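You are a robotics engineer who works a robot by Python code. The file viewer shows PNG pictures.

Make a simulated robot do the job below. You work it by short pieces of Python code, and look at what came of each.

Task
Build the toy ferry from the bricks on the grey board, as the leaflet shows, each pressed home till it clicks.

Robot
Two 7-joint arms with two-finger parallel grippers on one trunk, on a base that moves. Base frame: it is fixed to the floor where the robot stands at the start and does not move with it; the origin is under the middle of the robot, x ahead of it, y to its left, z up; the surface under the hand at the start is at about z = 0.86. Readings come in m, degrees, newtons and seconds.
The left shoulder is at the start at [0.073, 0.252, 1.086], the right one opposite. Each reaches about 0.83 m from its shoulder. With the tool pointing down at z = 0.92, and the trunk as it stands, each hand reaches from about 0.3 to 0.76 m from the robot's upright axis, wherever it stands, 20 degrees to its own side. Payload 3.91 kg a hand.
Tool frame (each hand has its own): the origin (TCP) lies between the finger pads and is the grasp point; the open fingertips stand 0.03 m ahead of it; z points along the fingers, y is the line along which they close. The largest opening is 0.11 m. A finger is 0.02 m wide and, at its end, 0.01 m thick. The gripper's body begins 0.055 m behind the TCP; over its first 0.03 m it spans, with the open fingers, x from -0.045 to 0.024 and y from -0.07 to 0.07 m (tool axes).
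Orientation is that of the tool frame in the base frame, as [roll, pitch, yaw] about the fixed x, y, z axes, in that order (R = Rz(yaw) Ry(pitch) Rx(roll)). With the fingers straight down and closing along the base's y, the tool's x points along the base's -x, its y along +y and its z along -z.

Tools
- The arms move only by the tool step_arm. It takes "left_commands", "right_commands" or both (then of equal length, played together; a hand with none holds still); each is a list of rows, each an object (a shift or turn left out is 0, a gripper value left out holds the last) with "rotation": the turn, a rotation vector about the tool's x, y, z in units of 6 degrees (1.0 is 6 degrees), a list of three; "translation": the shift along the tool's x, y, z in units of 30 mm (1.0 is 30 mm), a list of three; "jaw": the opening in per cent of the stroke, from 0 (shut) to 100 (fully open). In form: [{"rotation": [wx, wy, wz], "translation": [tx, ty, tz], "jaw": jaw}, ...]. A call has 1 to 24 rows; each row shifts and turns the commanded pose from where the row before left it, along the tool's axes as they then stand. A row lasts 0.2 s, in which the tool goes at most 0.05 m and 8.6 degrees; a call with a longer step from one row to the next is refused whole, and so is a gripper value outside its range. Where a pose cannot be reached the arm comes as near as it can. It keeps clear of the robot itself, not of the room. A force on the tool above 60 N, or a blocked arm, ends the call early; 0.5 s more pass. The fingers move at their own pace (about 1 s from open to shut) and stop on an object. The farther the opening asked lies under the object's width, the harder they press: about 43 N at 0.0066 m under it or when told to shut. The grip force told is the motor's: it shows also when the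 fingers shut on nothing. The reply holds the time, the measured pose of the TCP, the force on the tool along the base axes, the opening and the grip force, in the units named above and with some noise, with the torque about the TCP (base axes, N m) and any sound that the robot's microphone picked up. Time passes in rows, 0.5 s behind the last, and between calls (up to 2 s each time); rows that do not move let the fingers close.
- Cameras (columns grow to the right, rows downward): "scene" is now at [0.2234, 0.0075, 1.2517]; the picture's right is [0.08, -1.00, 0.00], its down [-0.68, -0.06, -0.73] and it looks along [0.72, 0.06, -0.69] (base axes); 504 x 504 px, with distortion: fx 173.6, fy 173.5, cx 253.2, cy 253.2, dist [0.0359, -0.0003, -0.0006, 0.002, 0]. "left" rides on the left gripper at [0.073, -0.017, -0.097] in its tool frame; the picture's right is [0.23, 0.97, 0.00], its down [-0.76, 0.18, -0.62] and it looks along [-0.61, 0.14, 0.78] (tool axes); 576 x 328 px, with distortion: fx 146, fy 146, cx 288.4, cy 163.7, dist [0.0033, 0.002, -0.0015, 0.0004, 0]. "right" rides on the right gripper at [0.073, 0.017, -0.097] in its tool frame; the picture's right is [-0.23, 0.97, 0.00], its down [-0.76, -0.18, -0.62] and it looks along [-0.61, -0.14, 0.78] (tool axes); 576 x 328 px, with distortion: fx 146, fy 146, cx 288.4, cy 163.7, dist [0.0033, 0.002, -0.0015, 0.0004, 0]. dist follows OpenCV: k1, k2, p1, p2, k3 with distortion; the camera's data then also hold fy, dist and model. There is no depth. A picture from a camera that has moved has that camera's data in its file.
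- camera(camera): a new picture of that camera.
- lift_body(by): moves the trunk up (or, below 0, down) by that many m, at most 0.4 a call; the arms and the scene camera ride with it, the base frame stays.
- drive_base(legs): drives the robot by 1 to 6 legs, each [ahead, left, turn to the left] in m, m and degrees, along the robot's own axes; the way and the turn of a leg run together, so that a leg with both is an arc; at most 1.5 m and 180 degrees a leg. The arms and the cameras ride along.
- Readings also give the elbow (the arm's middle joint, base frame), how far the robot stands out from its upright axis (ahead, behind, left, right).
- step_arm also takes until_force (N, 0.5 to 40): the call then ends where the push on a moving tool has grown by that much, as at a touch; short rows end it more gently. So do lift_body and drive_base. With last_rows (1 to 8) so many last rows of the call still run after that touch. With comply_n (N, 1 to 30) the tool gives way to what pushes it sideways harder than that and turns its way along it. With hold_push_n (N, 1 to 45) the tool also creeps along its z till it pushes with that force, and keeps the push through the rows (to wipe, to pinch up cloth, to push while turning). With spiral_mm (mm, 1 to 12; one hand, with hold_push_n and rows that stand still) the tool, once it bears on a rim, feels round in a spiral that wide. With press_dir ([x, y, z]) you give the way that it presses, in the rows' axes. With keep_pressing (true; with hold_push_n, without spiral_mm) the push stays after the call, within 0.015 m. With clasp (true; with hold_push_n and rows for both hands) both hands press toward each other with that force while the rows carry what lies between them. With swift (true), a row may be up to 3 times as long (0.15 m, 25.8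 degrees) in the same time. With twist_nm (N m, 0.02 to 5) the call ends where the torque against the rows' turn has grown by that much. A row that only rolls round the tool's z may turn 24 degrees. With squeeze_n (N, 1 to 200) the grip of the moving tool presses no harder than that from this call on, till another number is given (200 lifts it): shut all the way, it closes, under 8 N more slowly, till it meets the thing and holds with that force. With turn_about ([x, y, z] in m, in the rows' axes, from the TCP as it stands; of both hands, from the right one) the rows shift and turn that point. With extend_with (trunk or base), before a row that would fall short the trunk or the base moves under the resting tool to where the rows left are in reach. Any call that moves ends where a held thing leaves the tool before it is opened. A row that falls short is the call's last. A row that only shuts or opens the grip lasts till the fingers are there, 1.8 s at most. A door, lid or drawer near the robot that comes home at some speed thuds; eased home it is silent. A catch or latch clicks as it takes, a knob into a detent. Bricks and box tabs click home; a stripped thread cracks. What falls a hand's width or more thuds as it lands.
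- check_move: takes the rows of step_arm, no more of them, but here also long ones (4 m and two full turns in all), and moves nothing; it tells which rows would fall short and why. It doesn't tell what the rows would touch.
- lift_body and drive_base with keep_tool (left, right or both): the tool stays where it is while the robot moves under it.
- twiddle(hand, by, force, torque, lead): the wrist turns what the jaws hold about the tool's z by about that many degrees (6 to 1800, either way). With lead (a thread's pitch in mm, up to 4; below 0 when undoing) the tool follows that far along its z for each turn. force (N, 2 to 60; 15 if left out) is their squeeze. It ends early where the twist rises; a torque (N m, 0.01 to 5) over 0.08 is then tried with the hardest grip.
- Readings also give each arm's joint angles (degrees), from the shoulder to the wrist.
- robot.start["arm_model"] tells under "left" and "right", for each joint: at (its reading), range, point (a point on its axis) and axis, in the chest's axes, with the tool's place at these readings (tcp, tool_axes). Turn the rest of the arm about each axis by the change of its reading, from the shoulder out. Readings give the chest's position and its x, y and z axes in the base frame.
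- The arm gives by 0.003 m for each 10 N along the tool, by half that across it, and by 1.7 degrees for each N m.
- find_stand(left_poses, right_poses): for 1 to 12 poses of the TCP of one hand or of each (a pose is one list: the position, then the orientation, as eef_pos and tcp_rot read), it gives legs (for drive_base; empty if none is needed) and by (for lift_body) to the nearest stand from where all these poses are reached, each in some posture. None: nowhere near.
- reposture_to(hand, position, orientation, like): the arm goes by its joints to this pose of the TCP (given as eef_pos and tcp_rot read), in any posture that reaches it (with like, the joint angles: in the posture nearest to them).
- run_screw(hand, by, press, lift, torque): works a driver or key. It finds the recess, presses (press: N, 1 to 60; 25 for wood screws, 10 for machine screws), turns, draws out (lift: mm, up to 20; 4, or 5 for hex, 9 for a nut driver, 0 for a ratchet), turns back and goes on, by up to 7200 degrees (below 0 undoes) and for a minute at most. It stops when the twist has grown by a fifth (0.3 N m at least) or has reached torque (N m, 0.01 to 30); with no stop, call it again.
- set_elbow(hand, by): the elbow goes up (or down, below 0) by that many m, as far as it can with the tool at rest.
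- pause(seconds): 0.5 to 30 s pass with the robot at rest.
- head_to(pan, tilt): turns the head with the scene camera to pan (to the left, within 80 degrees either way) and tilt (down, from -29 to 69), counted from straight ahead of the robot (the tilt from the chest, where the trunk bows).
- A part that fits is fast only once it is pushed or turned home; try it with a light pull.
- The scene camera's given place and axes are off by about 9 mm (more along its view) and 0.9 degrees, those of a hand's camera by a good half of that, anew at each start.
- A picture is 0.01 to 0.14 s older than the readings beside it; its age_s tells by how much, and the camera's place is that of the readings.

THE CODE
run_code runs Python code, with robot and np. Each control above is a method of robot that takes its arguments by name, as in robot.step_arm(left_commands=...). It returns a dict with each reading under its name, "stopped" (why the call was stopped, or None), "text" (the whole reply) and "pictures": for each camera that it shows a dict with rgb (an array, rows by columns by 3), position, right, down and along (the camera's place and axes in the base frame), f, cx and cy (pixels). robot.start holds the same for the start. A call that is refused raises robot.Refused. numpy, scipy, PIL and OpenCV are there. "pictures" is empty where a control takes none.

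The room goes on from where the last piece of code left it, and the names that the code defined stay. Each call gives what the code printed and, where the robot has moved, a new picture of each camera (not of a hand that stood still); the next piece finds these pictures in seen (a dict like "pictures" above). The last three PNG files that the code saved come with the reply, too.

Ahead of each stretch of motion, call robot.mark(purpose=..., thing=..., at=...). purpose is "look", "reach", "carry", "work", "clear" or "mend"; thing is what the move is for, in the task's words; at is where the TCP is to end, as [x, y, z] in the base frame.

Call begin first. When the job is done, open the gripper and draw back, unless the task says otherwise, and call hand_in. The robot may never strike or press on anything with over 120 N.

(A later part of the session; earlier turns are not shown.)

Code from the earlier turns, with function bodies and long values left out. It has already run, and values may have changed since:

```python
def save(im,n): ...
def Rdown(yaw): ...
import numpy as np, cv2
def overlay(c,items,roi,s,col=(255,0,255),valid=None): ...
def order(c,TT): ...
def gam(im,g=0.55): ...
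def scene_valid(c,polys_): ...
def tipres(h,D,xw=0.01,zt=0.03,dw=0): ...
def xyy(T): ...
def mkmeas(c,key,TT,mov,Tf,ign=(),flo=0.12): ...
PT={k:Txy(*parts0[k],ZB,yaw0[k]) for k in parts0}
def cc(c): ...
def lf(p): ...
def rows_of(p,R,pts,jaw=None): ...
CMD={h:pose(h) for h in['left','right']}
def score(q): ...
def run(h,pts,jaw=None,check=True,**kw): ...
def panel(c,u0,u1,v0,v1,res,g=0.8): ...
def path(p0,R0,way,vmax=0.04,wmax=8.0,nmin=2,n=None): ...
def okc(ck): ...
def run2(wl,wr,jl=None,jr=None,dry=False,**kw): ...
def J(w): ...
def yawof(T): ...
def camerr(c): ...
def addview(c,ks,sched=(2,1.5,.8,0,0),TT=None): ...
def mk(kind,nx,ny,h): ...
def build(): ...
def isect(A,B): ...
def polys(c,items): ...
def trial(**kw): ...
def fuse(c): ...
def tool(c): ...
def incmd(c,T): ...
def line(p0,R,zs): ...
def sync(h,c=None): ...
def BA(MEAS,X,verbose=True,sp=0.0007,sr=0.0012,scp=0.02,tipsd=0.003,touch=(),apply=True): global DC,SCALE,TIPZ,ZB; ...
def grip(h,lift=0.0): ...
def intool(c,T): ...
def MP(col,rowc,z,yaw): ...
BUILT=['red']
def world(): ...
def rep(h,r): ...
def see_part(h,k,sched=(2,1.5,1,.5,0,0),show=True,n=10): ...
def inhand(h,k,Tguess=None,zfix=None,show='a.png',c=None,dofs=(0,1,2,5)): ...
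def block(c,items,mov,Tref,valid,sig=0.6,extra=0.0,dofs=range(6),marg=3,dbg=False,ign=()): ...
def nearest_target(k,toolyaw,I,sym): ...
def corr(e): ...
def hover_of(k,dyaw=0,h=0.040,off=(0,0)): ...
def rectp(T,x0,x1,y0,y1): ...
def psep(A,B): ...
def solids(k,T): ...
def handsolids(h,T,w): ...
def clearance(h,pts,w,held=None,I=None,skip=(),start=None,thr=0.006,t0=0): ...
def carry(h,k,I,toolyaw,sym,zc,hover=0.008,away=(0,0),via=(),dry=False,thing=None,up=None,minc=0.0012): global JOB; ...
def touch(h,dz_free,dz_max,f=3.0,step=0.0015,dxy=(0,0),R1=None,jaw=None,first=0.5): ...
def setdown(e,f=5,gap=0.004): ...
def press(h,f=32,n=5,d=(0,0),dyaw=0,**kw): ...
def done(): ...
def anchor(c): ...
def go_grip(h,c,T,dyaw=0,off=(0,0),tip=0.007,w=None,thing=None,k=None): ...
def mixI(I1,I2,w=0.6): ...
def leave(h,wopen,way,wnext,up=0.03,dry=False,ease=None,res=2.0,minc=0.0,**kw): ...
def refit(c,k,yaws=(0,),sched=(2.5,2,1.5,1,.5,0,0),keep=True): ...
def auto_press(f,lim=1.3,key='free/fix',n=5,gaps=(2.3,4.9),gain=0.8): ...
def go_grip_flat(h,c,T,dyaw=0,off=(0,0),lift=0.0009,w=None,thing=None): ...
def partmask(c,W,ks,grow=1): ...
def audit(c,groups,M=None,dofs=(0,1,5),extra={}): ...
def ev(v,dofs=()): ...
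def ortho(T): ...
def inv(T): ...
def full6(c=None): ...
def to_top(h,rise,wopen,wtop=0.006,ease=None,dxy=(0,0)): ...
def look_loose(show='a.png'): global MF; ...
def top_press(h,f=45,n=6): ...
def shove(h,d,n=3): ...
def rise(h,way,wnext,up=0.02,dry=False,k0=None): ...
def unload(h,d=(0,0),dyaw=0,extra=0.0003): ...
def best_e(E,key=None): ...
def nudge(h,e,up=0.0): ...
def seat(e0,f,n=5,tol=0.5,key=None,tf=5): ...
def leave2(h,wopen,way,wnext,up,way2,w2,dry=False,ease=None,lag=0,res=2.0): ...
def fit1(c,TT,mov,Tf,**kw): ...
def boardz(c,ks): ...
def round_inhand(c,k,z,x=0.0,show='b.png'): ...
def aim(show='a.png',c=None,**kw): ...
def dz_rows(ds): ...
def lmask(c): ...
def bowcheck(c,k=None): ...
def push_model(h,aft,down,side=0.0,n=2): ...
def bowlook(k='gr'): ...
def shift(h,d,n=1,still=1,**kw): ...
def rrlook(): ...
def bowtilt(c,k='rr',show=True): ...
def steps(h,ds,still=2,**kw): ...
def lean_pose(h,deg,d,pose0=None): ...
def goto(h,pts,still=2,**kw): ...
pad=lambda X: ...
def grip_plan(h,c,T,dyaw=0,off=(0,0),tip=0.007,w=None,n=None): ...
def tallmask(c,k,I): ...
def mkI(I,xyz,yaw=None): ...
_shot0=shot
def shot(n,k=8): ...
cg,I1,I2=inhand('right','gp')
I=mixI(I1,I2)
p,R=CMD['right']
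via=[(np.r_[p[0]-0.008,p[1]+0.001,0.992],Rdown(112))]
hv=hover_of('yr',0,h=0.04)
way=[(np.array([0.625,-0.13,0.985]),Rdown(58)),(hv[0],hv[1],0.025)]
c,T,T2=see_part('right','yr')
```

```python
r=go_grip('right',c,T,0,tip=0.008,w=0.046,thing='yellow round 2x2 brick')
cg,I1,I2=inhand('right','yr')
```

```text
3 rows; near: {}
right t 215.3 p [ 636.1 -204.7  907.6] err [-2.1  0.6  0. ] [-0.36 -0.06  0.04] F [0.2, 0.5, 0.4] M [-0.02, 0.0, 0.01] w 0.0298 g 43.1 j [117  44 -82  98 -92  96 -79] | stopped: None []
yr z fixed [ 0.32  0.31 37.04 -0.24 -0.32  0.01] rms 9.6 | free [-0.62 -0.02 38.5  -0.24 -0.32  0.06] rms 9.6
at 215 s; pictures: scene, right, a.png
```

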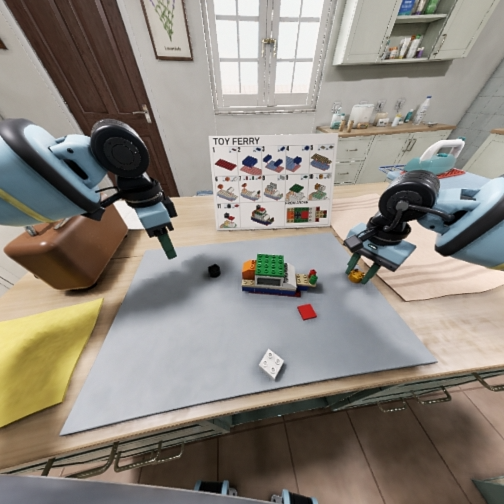

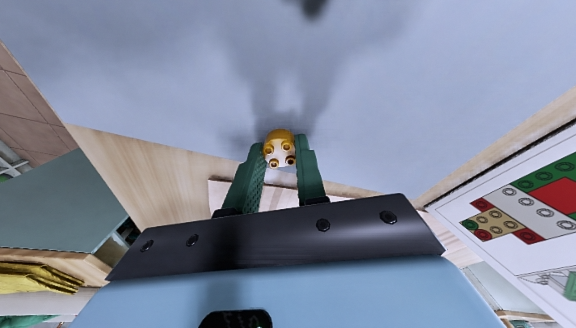

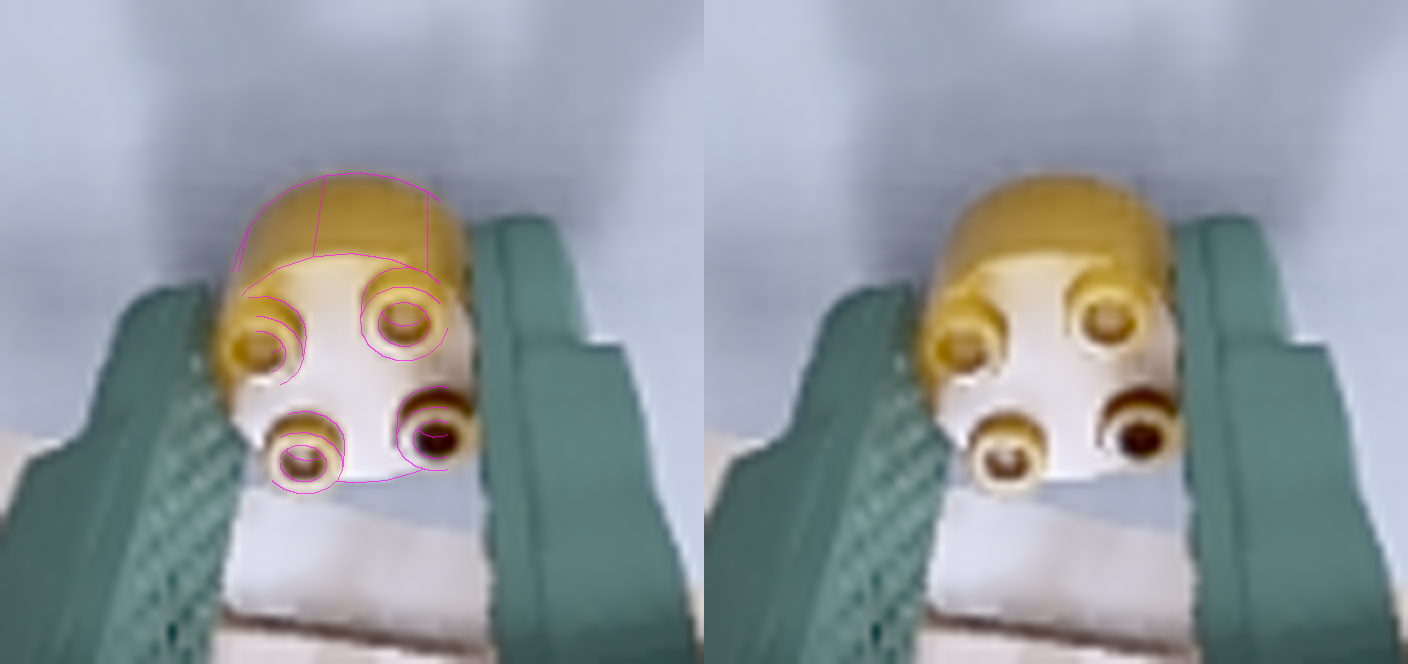

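```python
def shot(n,k=8):
    c=_shot0(n,k)
    if JOB.get('k') in('wA','wB','yr','w22','kr') and JOB['k'] not in BUILT and n==JOB['h']: c=tallmask(c,JOB['k'],JOB['I'])
    return c
anchor(cg); I=mkI(I2,(-0.5,0.0,38.3))
r=carry('right','yr',I,89,90,0.098,hover=0.008,thing='yellow round 2x2 brick',minc=0.002)
E=aim()
```

```text
11 rows; near: {('part', 'gp'): (np.float64(4.0), 10)}
right t 217.9 p [600.9  39.2 993.3] err [0.2 0.4 0.2] [ 0.42 -0.05 -0.08] F [-0.4, -0.5, 0.7] M [0.02, -0.01, 0.0] w 0.0294 g 42.9 j [131  10 -86  85 -80  97 -12] | stopped: None []
model moved [-0.08  1.08  0.    0.16] free z [-0.19 -0.24 -1.16 -0.  ] ex 0.86 | part [-0.48  0.21 38.3  -0.24 -0.32 -0.39] [-0.31  0.29 38.01 -0.34] ex 0.84
   fix/fix target minus part [-0.61  0.91 -8.21  0.76]
   free/fix target minus part [-0.8   0.67 -9.37  0.76]
   free/free target minus part [-0.88  0.5  -9.66  0.71]
at 218 s; pictures: scene, right, a.png
```

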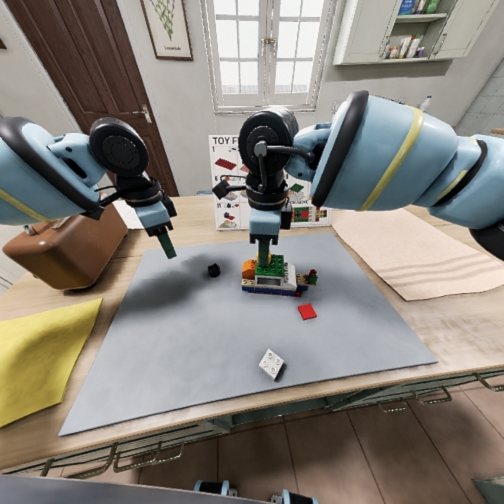

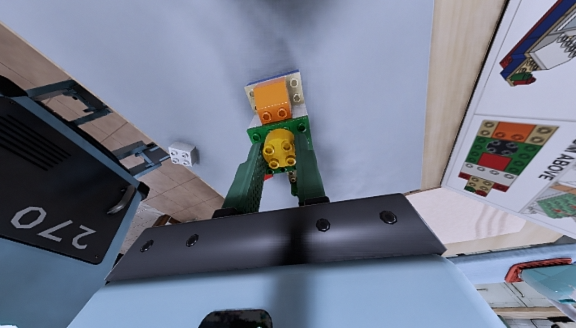

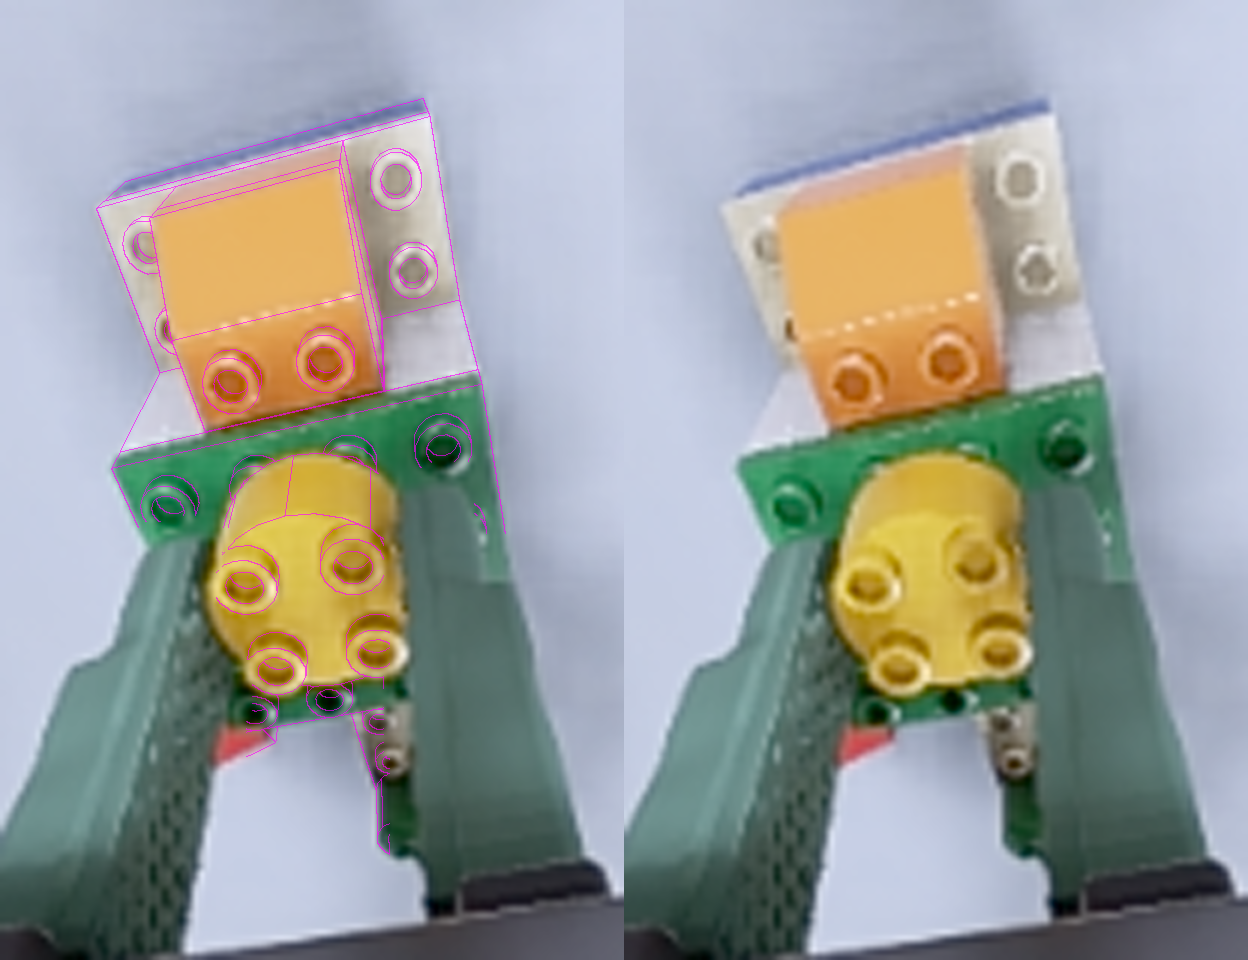

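```python
JOB['I']=mkI(JOB['I'],(-0.45,0.15,38.2),-0.3)
ok=seat([-0.8,0.62,-9.3,0.65],21,n=5)
```

```text
right t 219.6 p [601.2  38.5 988.9] err [ 1.3 -0.9  0. ] [ 0.42  0.15 -0.13] F [-0.2, -0.7, 0.0] M [0.02, -0.05, -0.01] w 0.0294 g 42.8 j [131  10 -86  86 -81  96 -13] | stopped: stopped in row 6 (right hand): the force on the tool changed by as much as was asked; the commanded pose now lies on the row's line, as far along as the tool got []
over seat by 3.9
model moved [ 0.3  -0.51  0.    0.21] free z [-0.14 -0.13 -0.61 -0.02] ex 0.87 | part [-0.47  0.24 38.2  -0.24 -0.32 -0.46] [-0.57  0.2  38.35 -0.44] ex 0.84
   fix/fix target minus part [ 0.04  0.19 -2.95  0.45]
   free/fix target minus part [-0.09  0.06 -3.57  0.43]
   free/free target minus part [-0.05  0.16 -3.42  0.41]
right t 220.8 p [600.5  38.5 984.8] err [ 0.6 -0.9 -3.2] [ 0.51 -0.35 -0.23] F [0.7, -1.5, 21.0] M [-0.07, -0.04, 0.03] w 0.0294 g 42.9 j [130  10 -86  86 -81  96 -13] | stopped: None ['heard: click']
over seat by 0.6
model moved [-0.12 -0.58  0.   -0.02] free z [-0.13 -0.18 -0.76  0.01] ex 0.86 | part [-0.5   0.25 38.2  -0.24 -0.32 -0.24] [-0.6   0.2  38.36 -0.2 ] ex 0.82
   fix/fix target minus part [0.07 0.12 0.36 0.23]
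   free/fix target minus part [-0.07 -0.06 -0.4   0.24]
   free/free target minus part [-0.02  0.03 -0.24  0.19]
CLICK
at 221 s; pictures: scene, right, a.png
```

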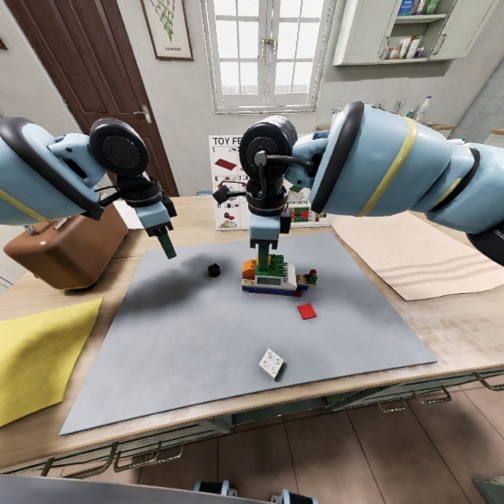

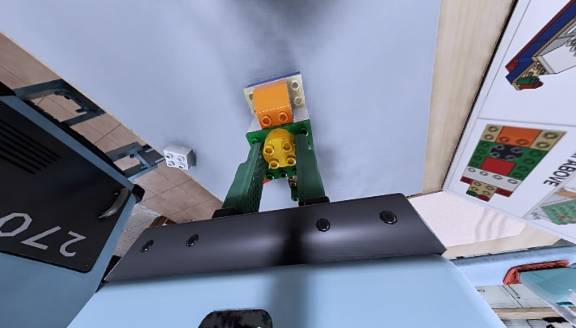

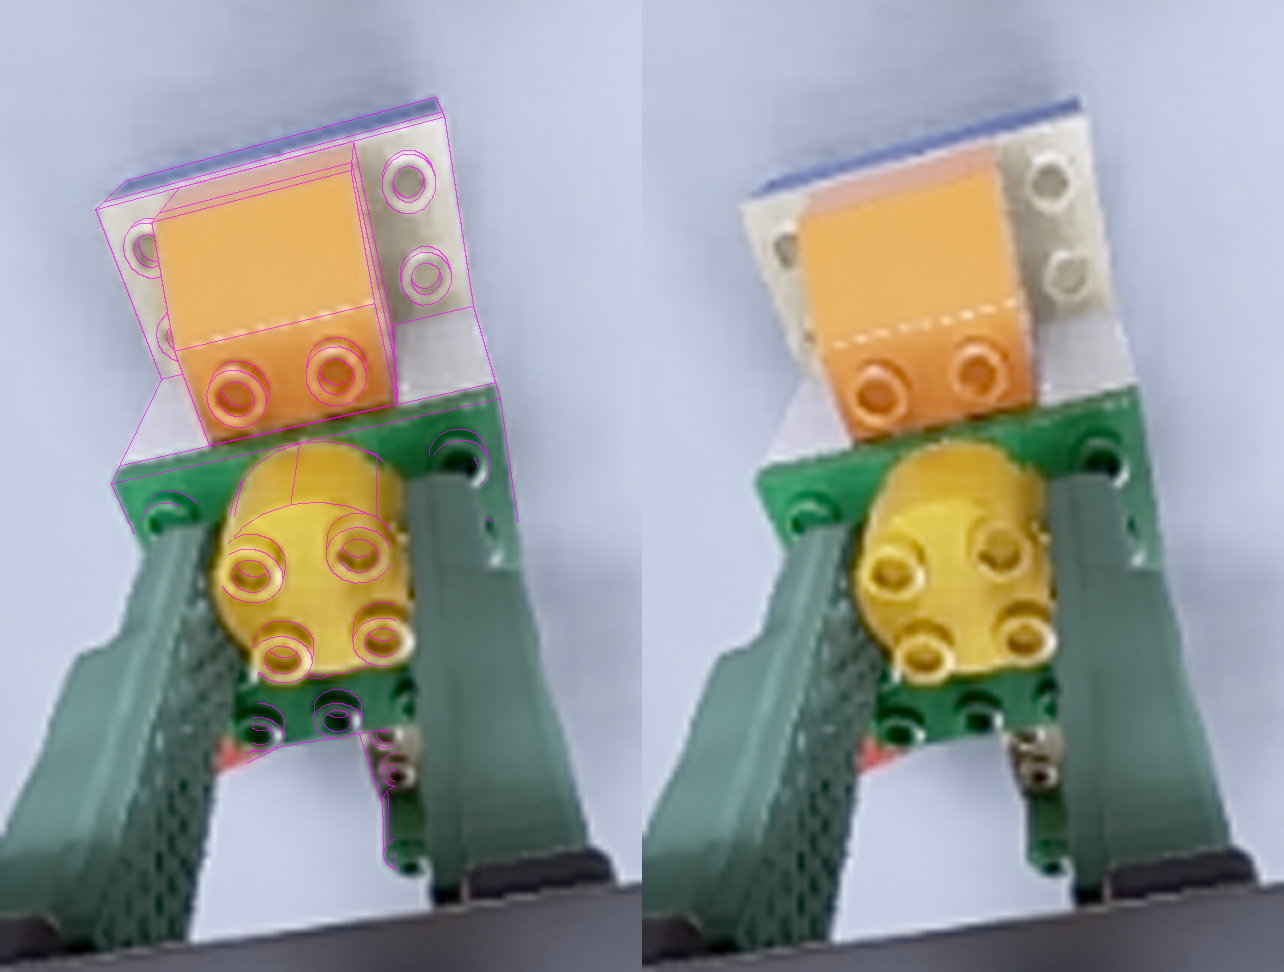

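```python
done()
def near_dyaw(k,want,sym=90):
    return min(range(-360,361,sym),key=lambda d:abs(yawof(PT[k])+d-want))
dy=near_dyaw('w22',58); hv=hover_of('w22',dy,h=0.04); print(hv[0],yawof(PT['w22'])+dy)
way=[(np.array([0.52,0.028,1.005]),Rdown(74)),(hv[0],hv[1],0.035)]
robot.mark(purpose='reach',thing='white 2x2 brick',at=hv[0].tolist())
r=leave('right',0.042,way,0.05,up=0.026,minc=0.002)
c,T,T2=see_part('right','w22')
```

```text
[0.4183 0.0147 0.9396] 57.98710425933064
8 rows; near: {('tip', 'yr'): (np.float64(1.3), 1)}
Traceback (most recent call last):
  File "code140", line 7, in <module>
    r=leave('right',0.042,way,0.05,up=0.026,minc=0.002)
  File "code50", line 13, in leave
    if any(v[0]<minc*1e3 for v in cl.values()): raise RuntimeError('too near')
                                                ^^^^^^^^^^^^^^^^^^^^^^^^^^^^^^
RuntimeError: too near
at 221 s; pictures: scene
```

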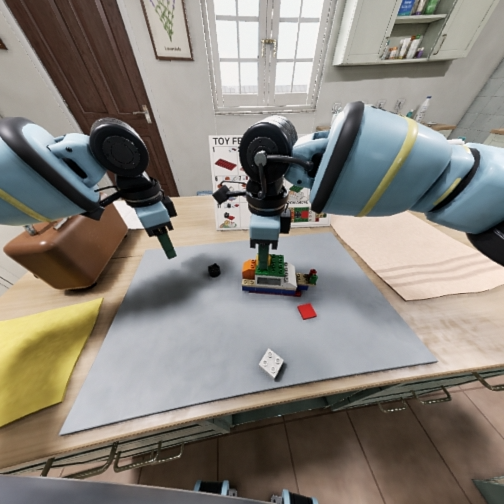

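```python
print(BUILT)
way=[(np.array([0.535,0.03,1.016]),Rdown(77)),(hv[0],hv[1],0.035)]
r=leave('right',0.044,way,0.05,up=0.032,minc=0.002)
c,T,T2=see_part('right','w22')
```

```text
['red', 'bA', 'bD', 'bC', 'bB', 'b22', 'tB', 'tA', 't23', 'o22', 'ws', 'os', 'gr', 'rr', 'wA', 'wB', 'gp', 'yr']
9 rows; near: {('tip', 'yr'): (np.float64(4.0), 1)}
right t 223.8 p [418.7  12.5 939.8] err [ 0.4 -2.2  0.2] [0.14 0.03 0.31] F [-1.3, 0.5, 0.0] M [0.02, 0.01, -0.01] w 0.05 g 0.1 j [131  16 -89 126 -80  87  52] | stopped: None []
w22 moved [ 0.1 -0.   0.   0.2] free z [ 0.2  0.2  0.5 -0. ] rms 6.3 6.2 in tool [ 1.98 -0.8  69.4  -0.01  0.15 -0.08] cmd err [-0.4 -2.3 -0.1]
at 224 s; pictures: scene, right, a.png
```

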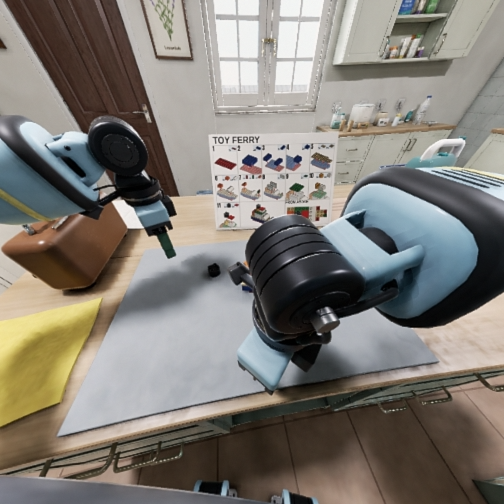

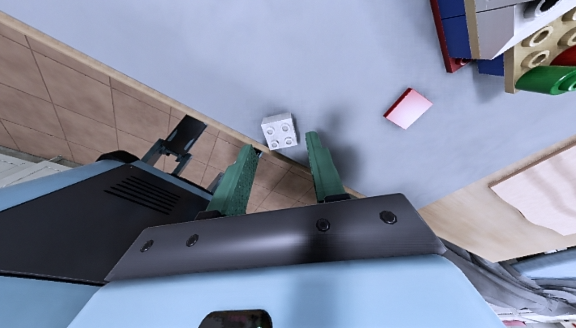

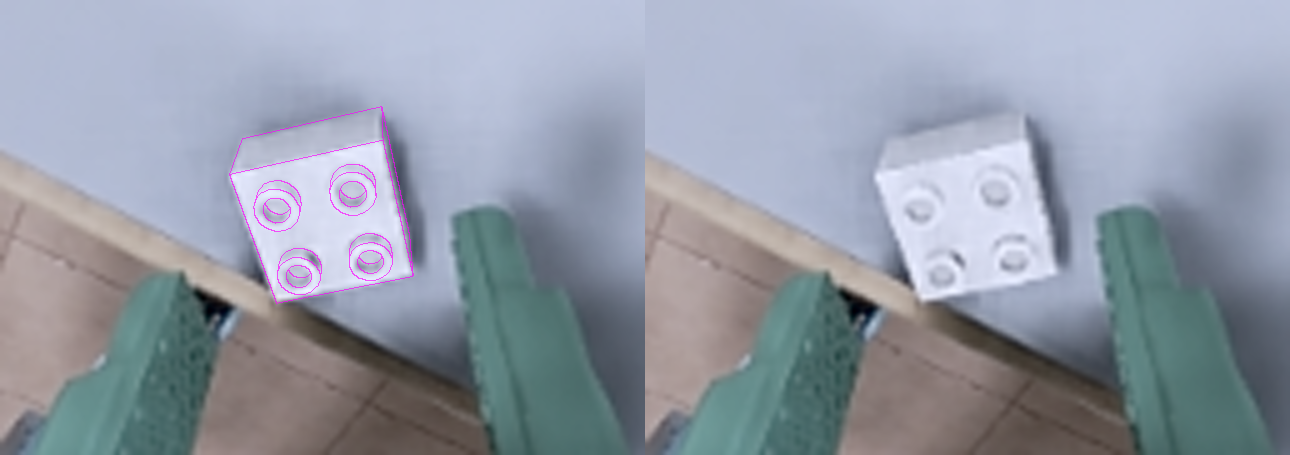

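```python
r=go_grip('right',c,T,dy,tip=0.008,w=0.046,thing='white 2x2 brick')
cg,I1,I2=inhand('right','w22'); print('by hover fit',intool(cg,T))
```

```text
4 rows; near: {}
right t 225.5 p [418.1  15.1 907.3] err [-0.2  0.4 -0.3] [ 0.05  0.08 -0.26] F [-0.9, -0.2, 0.1] M [0.02, -0.05, 0.04] w 0.03 g 42.8 j [127  15 -93 126 -86  85  53] | stopped: None []
w22 z fixed [-0.33  0.12 37.17 -0.07 -0.02  0.  ] rms 5.8 | free [-1.19 -0.18 38.47 -0.07 -0.02  0.03] rms 5.8
by hover fit [-0.83  0.03 37.17 -0.07 -0.02  0.28]
at 226 s; pictures: scene, right, a.png
```

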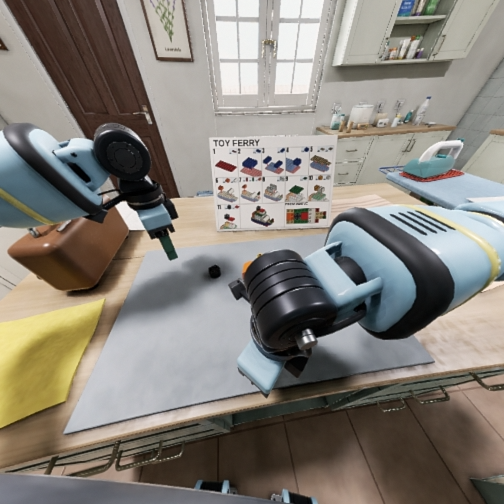

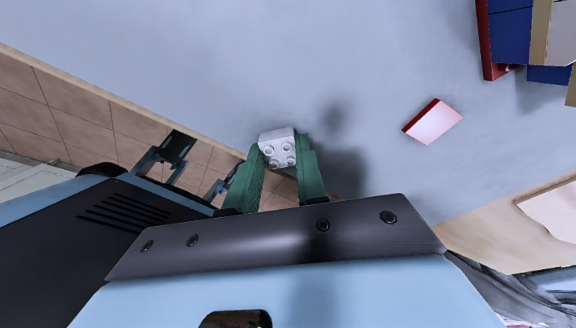

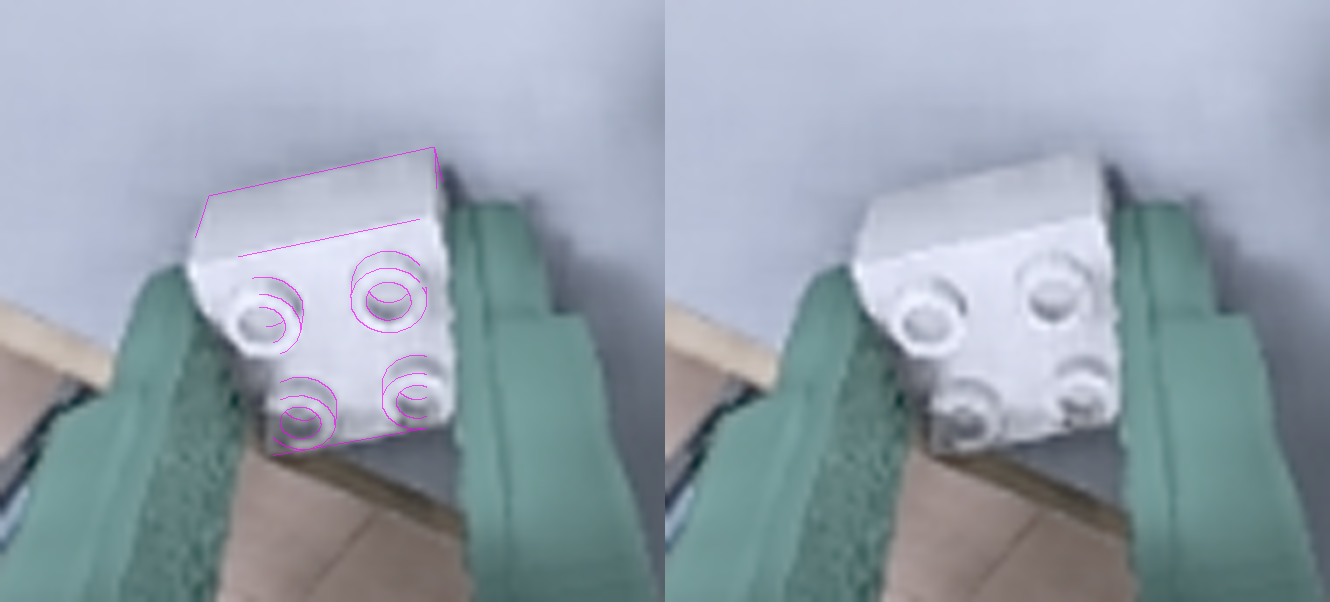

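```python
anchor(cg); I=mkI(I1,(-0.7,0.0,37.7),0.0)
via=[(np.array([0.52,0.0,1.005]),Rdown(80))]
r=carry('right','w22',I,89,90,0.098,hover=0.008,away=(0.002,0),via=via,thing='white 2x2 brick',up=0.025,minc=0.0015)
E=aim()
```

```text
9 rows; near: {('part', 'yr'): (np.float64(2.3), 8), ('part', 'gp'): (np.float64(4.0), 8)}
right t 227.7 p [601.2   5.4 992.9] err [1.2 0.6 0.4] [-0.27  0.14 -0.09] F [0.7, -0.7, -0.3] M [-0.01, 0.0, 0.0] w 0.03 g 42.3 j [130  15 -86  90 -81  97 -14] | stopped: None []
model moved [-0.34  0.24  0.   -0.28] free z [-0.09 -0.09 -0.62  0.04] ex 0.83 | part [-0.86 -0.06 37.7  -0.07 -0.02  0.13] [-1.39 -0.28 38.53  0.13] ex 0.81
   fix/fix target minus part [-0.69  1.87 -8.58 -0.23]
   free/fix target minus part [-0.78  1.78 -9.2  -0.18]
   free/free target minus part [-0.55  2.31 -8.37 -0.18]
at 228 s; pictures: scene, right, a.png
```

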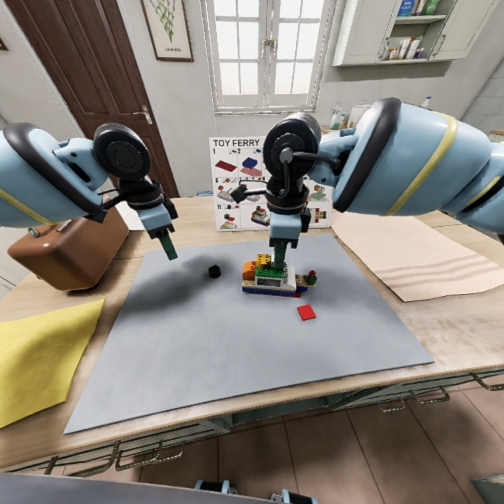

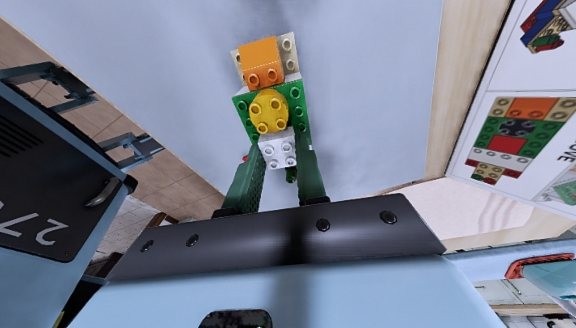

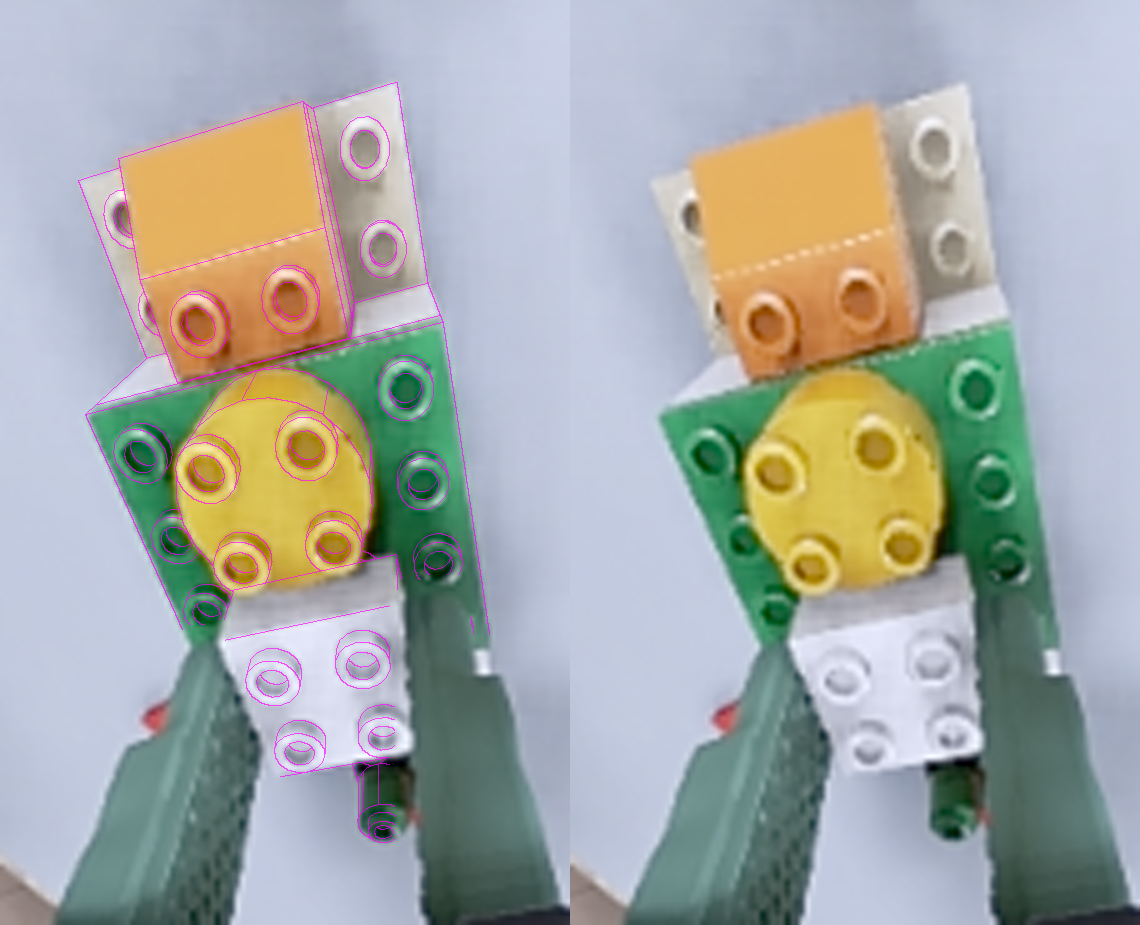

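```python
JOB['I']=mkI(JOB['I'],(-0.9,-0.05,37.8),0.1)
ok=seat([-0.75,1.85,-9.0,-0.18],21,n=5)
```

```text
right t 229.4 p [601.1   8.4 986.9] err [1.8 1.8 0. ] [-0.17  0.13  0.09] F [0.1, 0.6, 0.4] M [0.02, 0.03, 0.02] w 0.03 g 43.4 j [130  15 -86  90 -81  96 -13] | stopped: stopped in row 6 (right hand): the force on the tool changed by as much as was asked; the commanded pose now lies on the row's line, as far along as the tool got []
over seat by 3.5
model moved [1.18 1.32 0.   0.29] free z [-0.1  -0.09 -0.54  0.  ] ex 0.83 | part [-0.74 -0.07 37.8  -0.07 -0.02 -0.15] [-0.26  0.12 37.07 -0.04] ex 0.66
   fix/fix target minus part [ 0.04  0.1  -3.01  0.27]
   free/fix target minus part [-0.06  0.01 -3.55  0.27]
   free/free target minus part [-0.27 -0.47 -4.28  0.17]
right t 230.6 p [600.7   7.5 984.1] err [ 1.4  0.9 -3.5] [-0.08 -0.07  0.19] F [1.9, 0.3, 20.5] M [-0.09, 0.05, -0.02] w 0.03 g 42.7 j [129  15 -86  90 -82  96 -13] | stopped: None ['heard: click']
over seat by -0.1
model moved [ 0.03 -0.03 -0.   -0.01] free z [-0.19 -0.18 -0.93 -0.  ] ex 0.85 | part [-0.75 -0.07 37.8  -0.07 -0.02 -0.13] [-0.15  0.15 36.93 -0.14] ex 0.72
   fix/fix target minus part [0.14 0.17 0.61 0.24]
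   free/fix target minus part [-0.06 -0.02 -0.32  0.24]
   free/free target minus part [-0.28 -0.61 -1.18  0.25]
CLICK
at 231 s; pictures: scene, right, a.png
```

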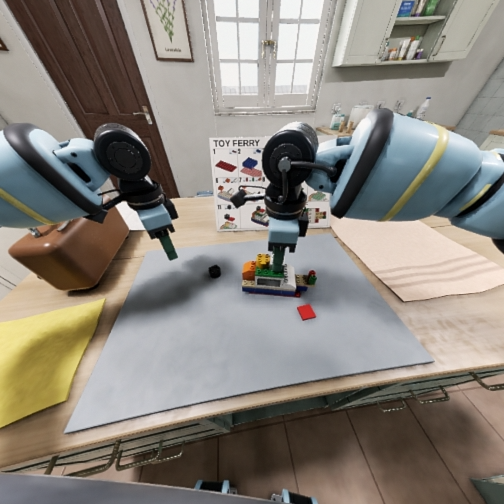

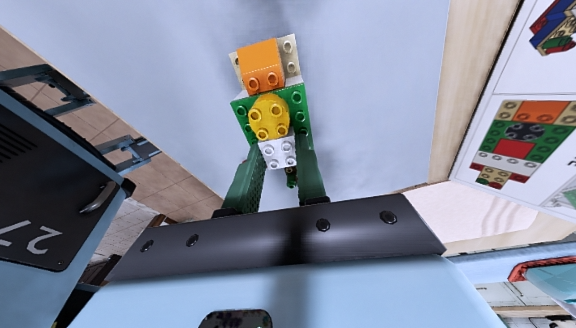

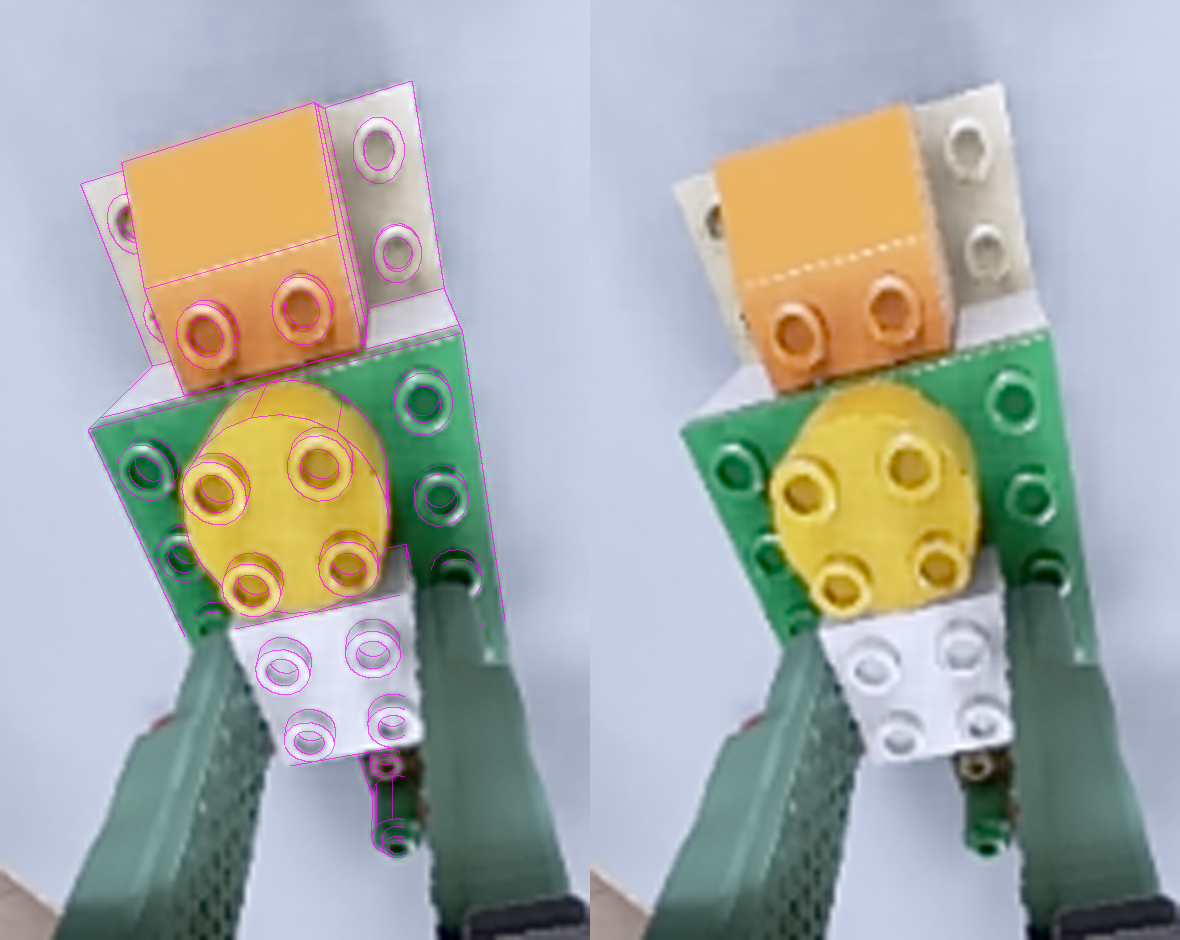

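```python
done()
for want in(109,19):
    dy=near_dyaw('rt',want); hv=hover_of('rt',dy,h=0.04); pg=hv[0]-[0,0,0.04]
    for w in(0.042,0.046):
        print(want,w,clearance('right',[(hv[0],hv[1]),(pg,hv[1])],w,start=hv,thr=0.015,skip=('rt',)))
dy=near_dyaw('rt',109); hv=hover_of('rt',dy,h=0.04)
way=[(np.array([0.545,-0.055,1.008]),Rdown(104)),(hv[0]+[0,0,0.03],hv[1],0.03),(hv[0],hv[1],0.025)]
leave('right',0.044,way,0.043,up=0.032,dry=True)
```

```text
109 0.042 {('tip', 'bB'): (np.float64(13.9), 1), ('tip', 'tB'): (np.float64(13.9), 0), ('tip', 'ws'): (np.float64(13.9), 0), ('finger', 'ws'): (np.float64(4.9), 1), ('body', 'w22'): (np.float64(10.5), 1), ('tip', 'red'): (np.float64(8.5), 1), ('finger', 'tB'): (np.float64(4.9), 1), ('finger', 't23'): (np.float64(13.2), 1), ('finger', 'bB'): (np.float64(4.9), 1), ('finger', 'b22'): (np.float64(13.2), 1), ('body', 'gp'): (np.float64(10.5), 1), ('body', 'wB'): (np.float64(14.1), 1)}
109 0.046 {('tip', 'bB'): (np.float64(11.9), 1), ('tip', 'tB'): (np.float64(11.9), 0), ('tip', 'ws'): (np.float64(11.9), 0), ('finger', 'ws'): (np.float64(2.9), 1), ('body', 'w22'): (np.float64(10.5), 1), ('tip', 'red'): (np.float64(6.5), 1), ('finger', 'tB'): (np.float64(2.9), 1), ('finger', 't23'): (np.float64(11.4), 1), ('finger', 'bB'): (np.float64(2.9), 1), ('finger', 'b22'): (np.float64(11.4), 1), ('body', 'gp'): (np.float64(10.5), 1), ('body', 'wB'): (np.float64(14.1), 1)}
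19 0.042 {}
19 0.046 {}
8 rows; near: {('tip', 'w22'): (np.float64(3.5), 1)}
11 every row is in reach
at 231 s; pictures: scene
```

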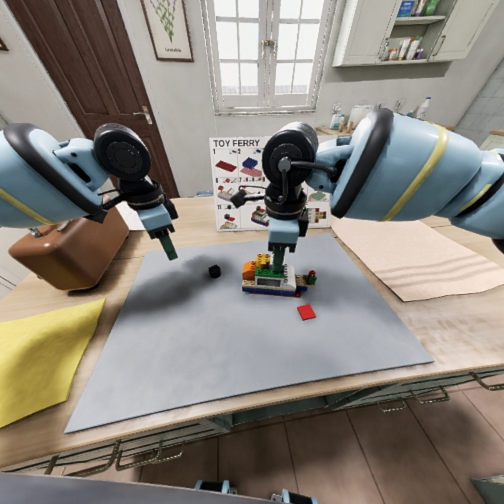

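```python
robot.mark(purpose='reach',thing='red 2x2 tile',at=hv[0].tolist())
r=leave('right',0.043,way,0.043,up=0.032,minc=0.002)
c,T,T2=see_part('right','rt')
```

```text
8 rows; near: {('tip', 'w22'): (np.float64(3.0), 1)}
right t 233.5 p [530.8 -63.6 939. ] err [ 1.4  1.1 -0.6] [ 0.09  0.03 -0.21] F [0.1, -0.3, 0.4] M [0.01, 0.03, 0.01] w 0.0433 g 0.0 j [125  31 -86 115 -85  94 -24] | stopped: None []
rt moved [-0.1 -0.4  0.  -0.3] free z [-0.1 -1.1 -2.2  0.1] rms 5.6 5.2 in tool [ -0.64  -1.72  69.3   -0.04   0.02 -90.04] cmd err [ 1.3  0.7 -0.2]
at 233 s; pictures: scene, right, a.png
```

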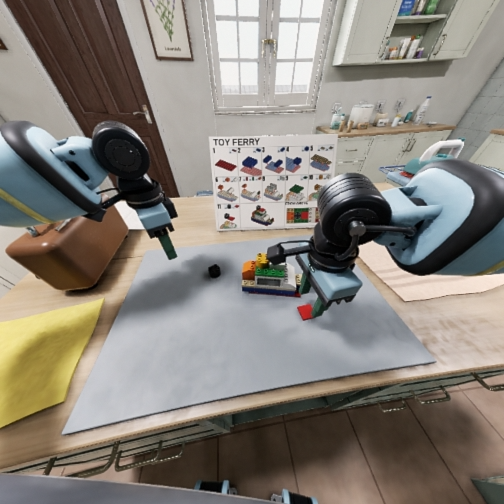

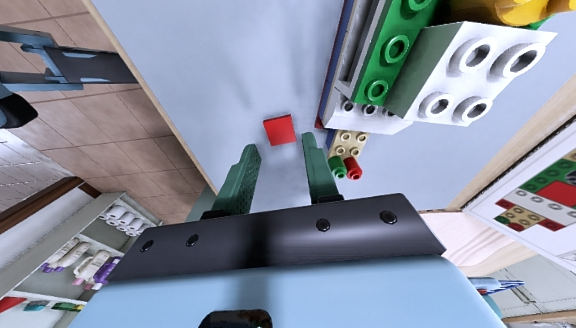

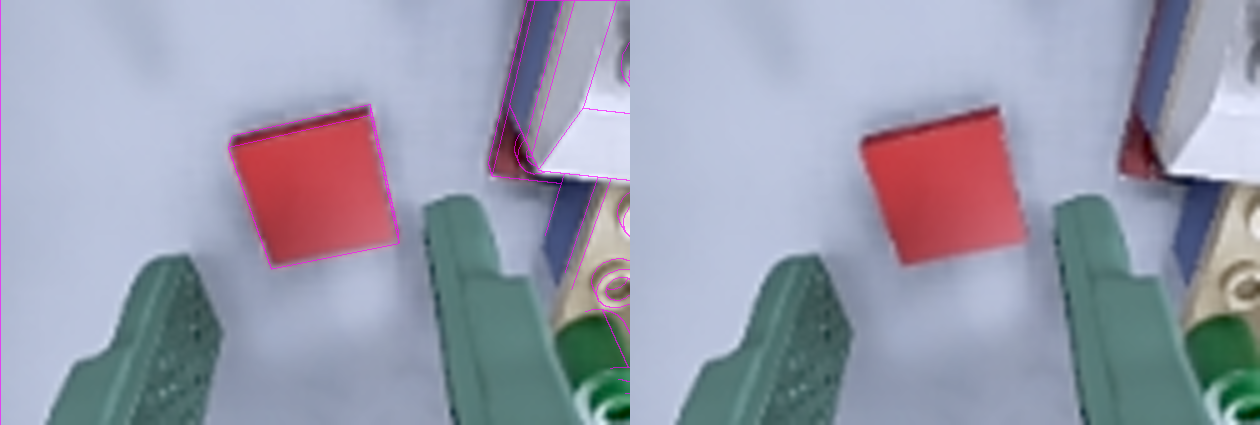

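```python
Wb=bowtilt(c,k=None,show=False)
c3=dict(c); c3['rgb']=gam(c['rgb'],0.7); roi=(300,60,420,190)
save(np.hstack([overlay(c3,order(c,Wb),roi,7),overlay(c3,[],roi,7)]),'b.png')
r=go_grip_flat('right',c,T,dy,lift=0.0009,w=0.0425,thing='red 2x2 tile')
cg,I1,I2=inhand('right','rt')
```

```text
bow tilt [(np.float64(0.84), np.float64(0.71)), (np.float64(0.84), np.float64(0.71)), (np.float64(0.84), np.float64(0.72))]
4 rows; near: {('finger', 'ws'): (np.float64(4.1), 1), ('finger', 'tB'): (np.float64(4.8), 2), ('finger', 'bB'): (np.float64(4.9), 3)}
right t 236.4 p [528.9 -65.8 899.8] err [-0.3 -0.7  6.1] [0.09 0.03 0.04] F [0.3, 0.0, -0.3] M [-0.01, 0.02, 0.01] w 0.0433 g 0.1 j [121  31 -89 116 -90  91 -24] | stopped: stopped in row 8 (right hand): the force on the tool changed by as much as was asked; the commanded pose now lies on the row's line, as far along as the tool got []
right t 237.1 p [528.  -64.6 902.4] err [-1.2  0.5  1.7] [0.09 0.03 0.04] F [-0.4, 0.3, 0.1] M [0.01, 0.01, 0.02] w 0.0304 g 42.9 j [121  31 -89 116 -89  91 -24] | stopped: None []
rt z fixed [ -0.15  -0.1   31.37  -0.09   0.03 -89.86] rms 3.8 | free [ -0.7   -0.29  32.35  -0.09   0.03 -89.72] rms 3.7
at 237 s; pictures: scene, right, b.png, a.png
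```

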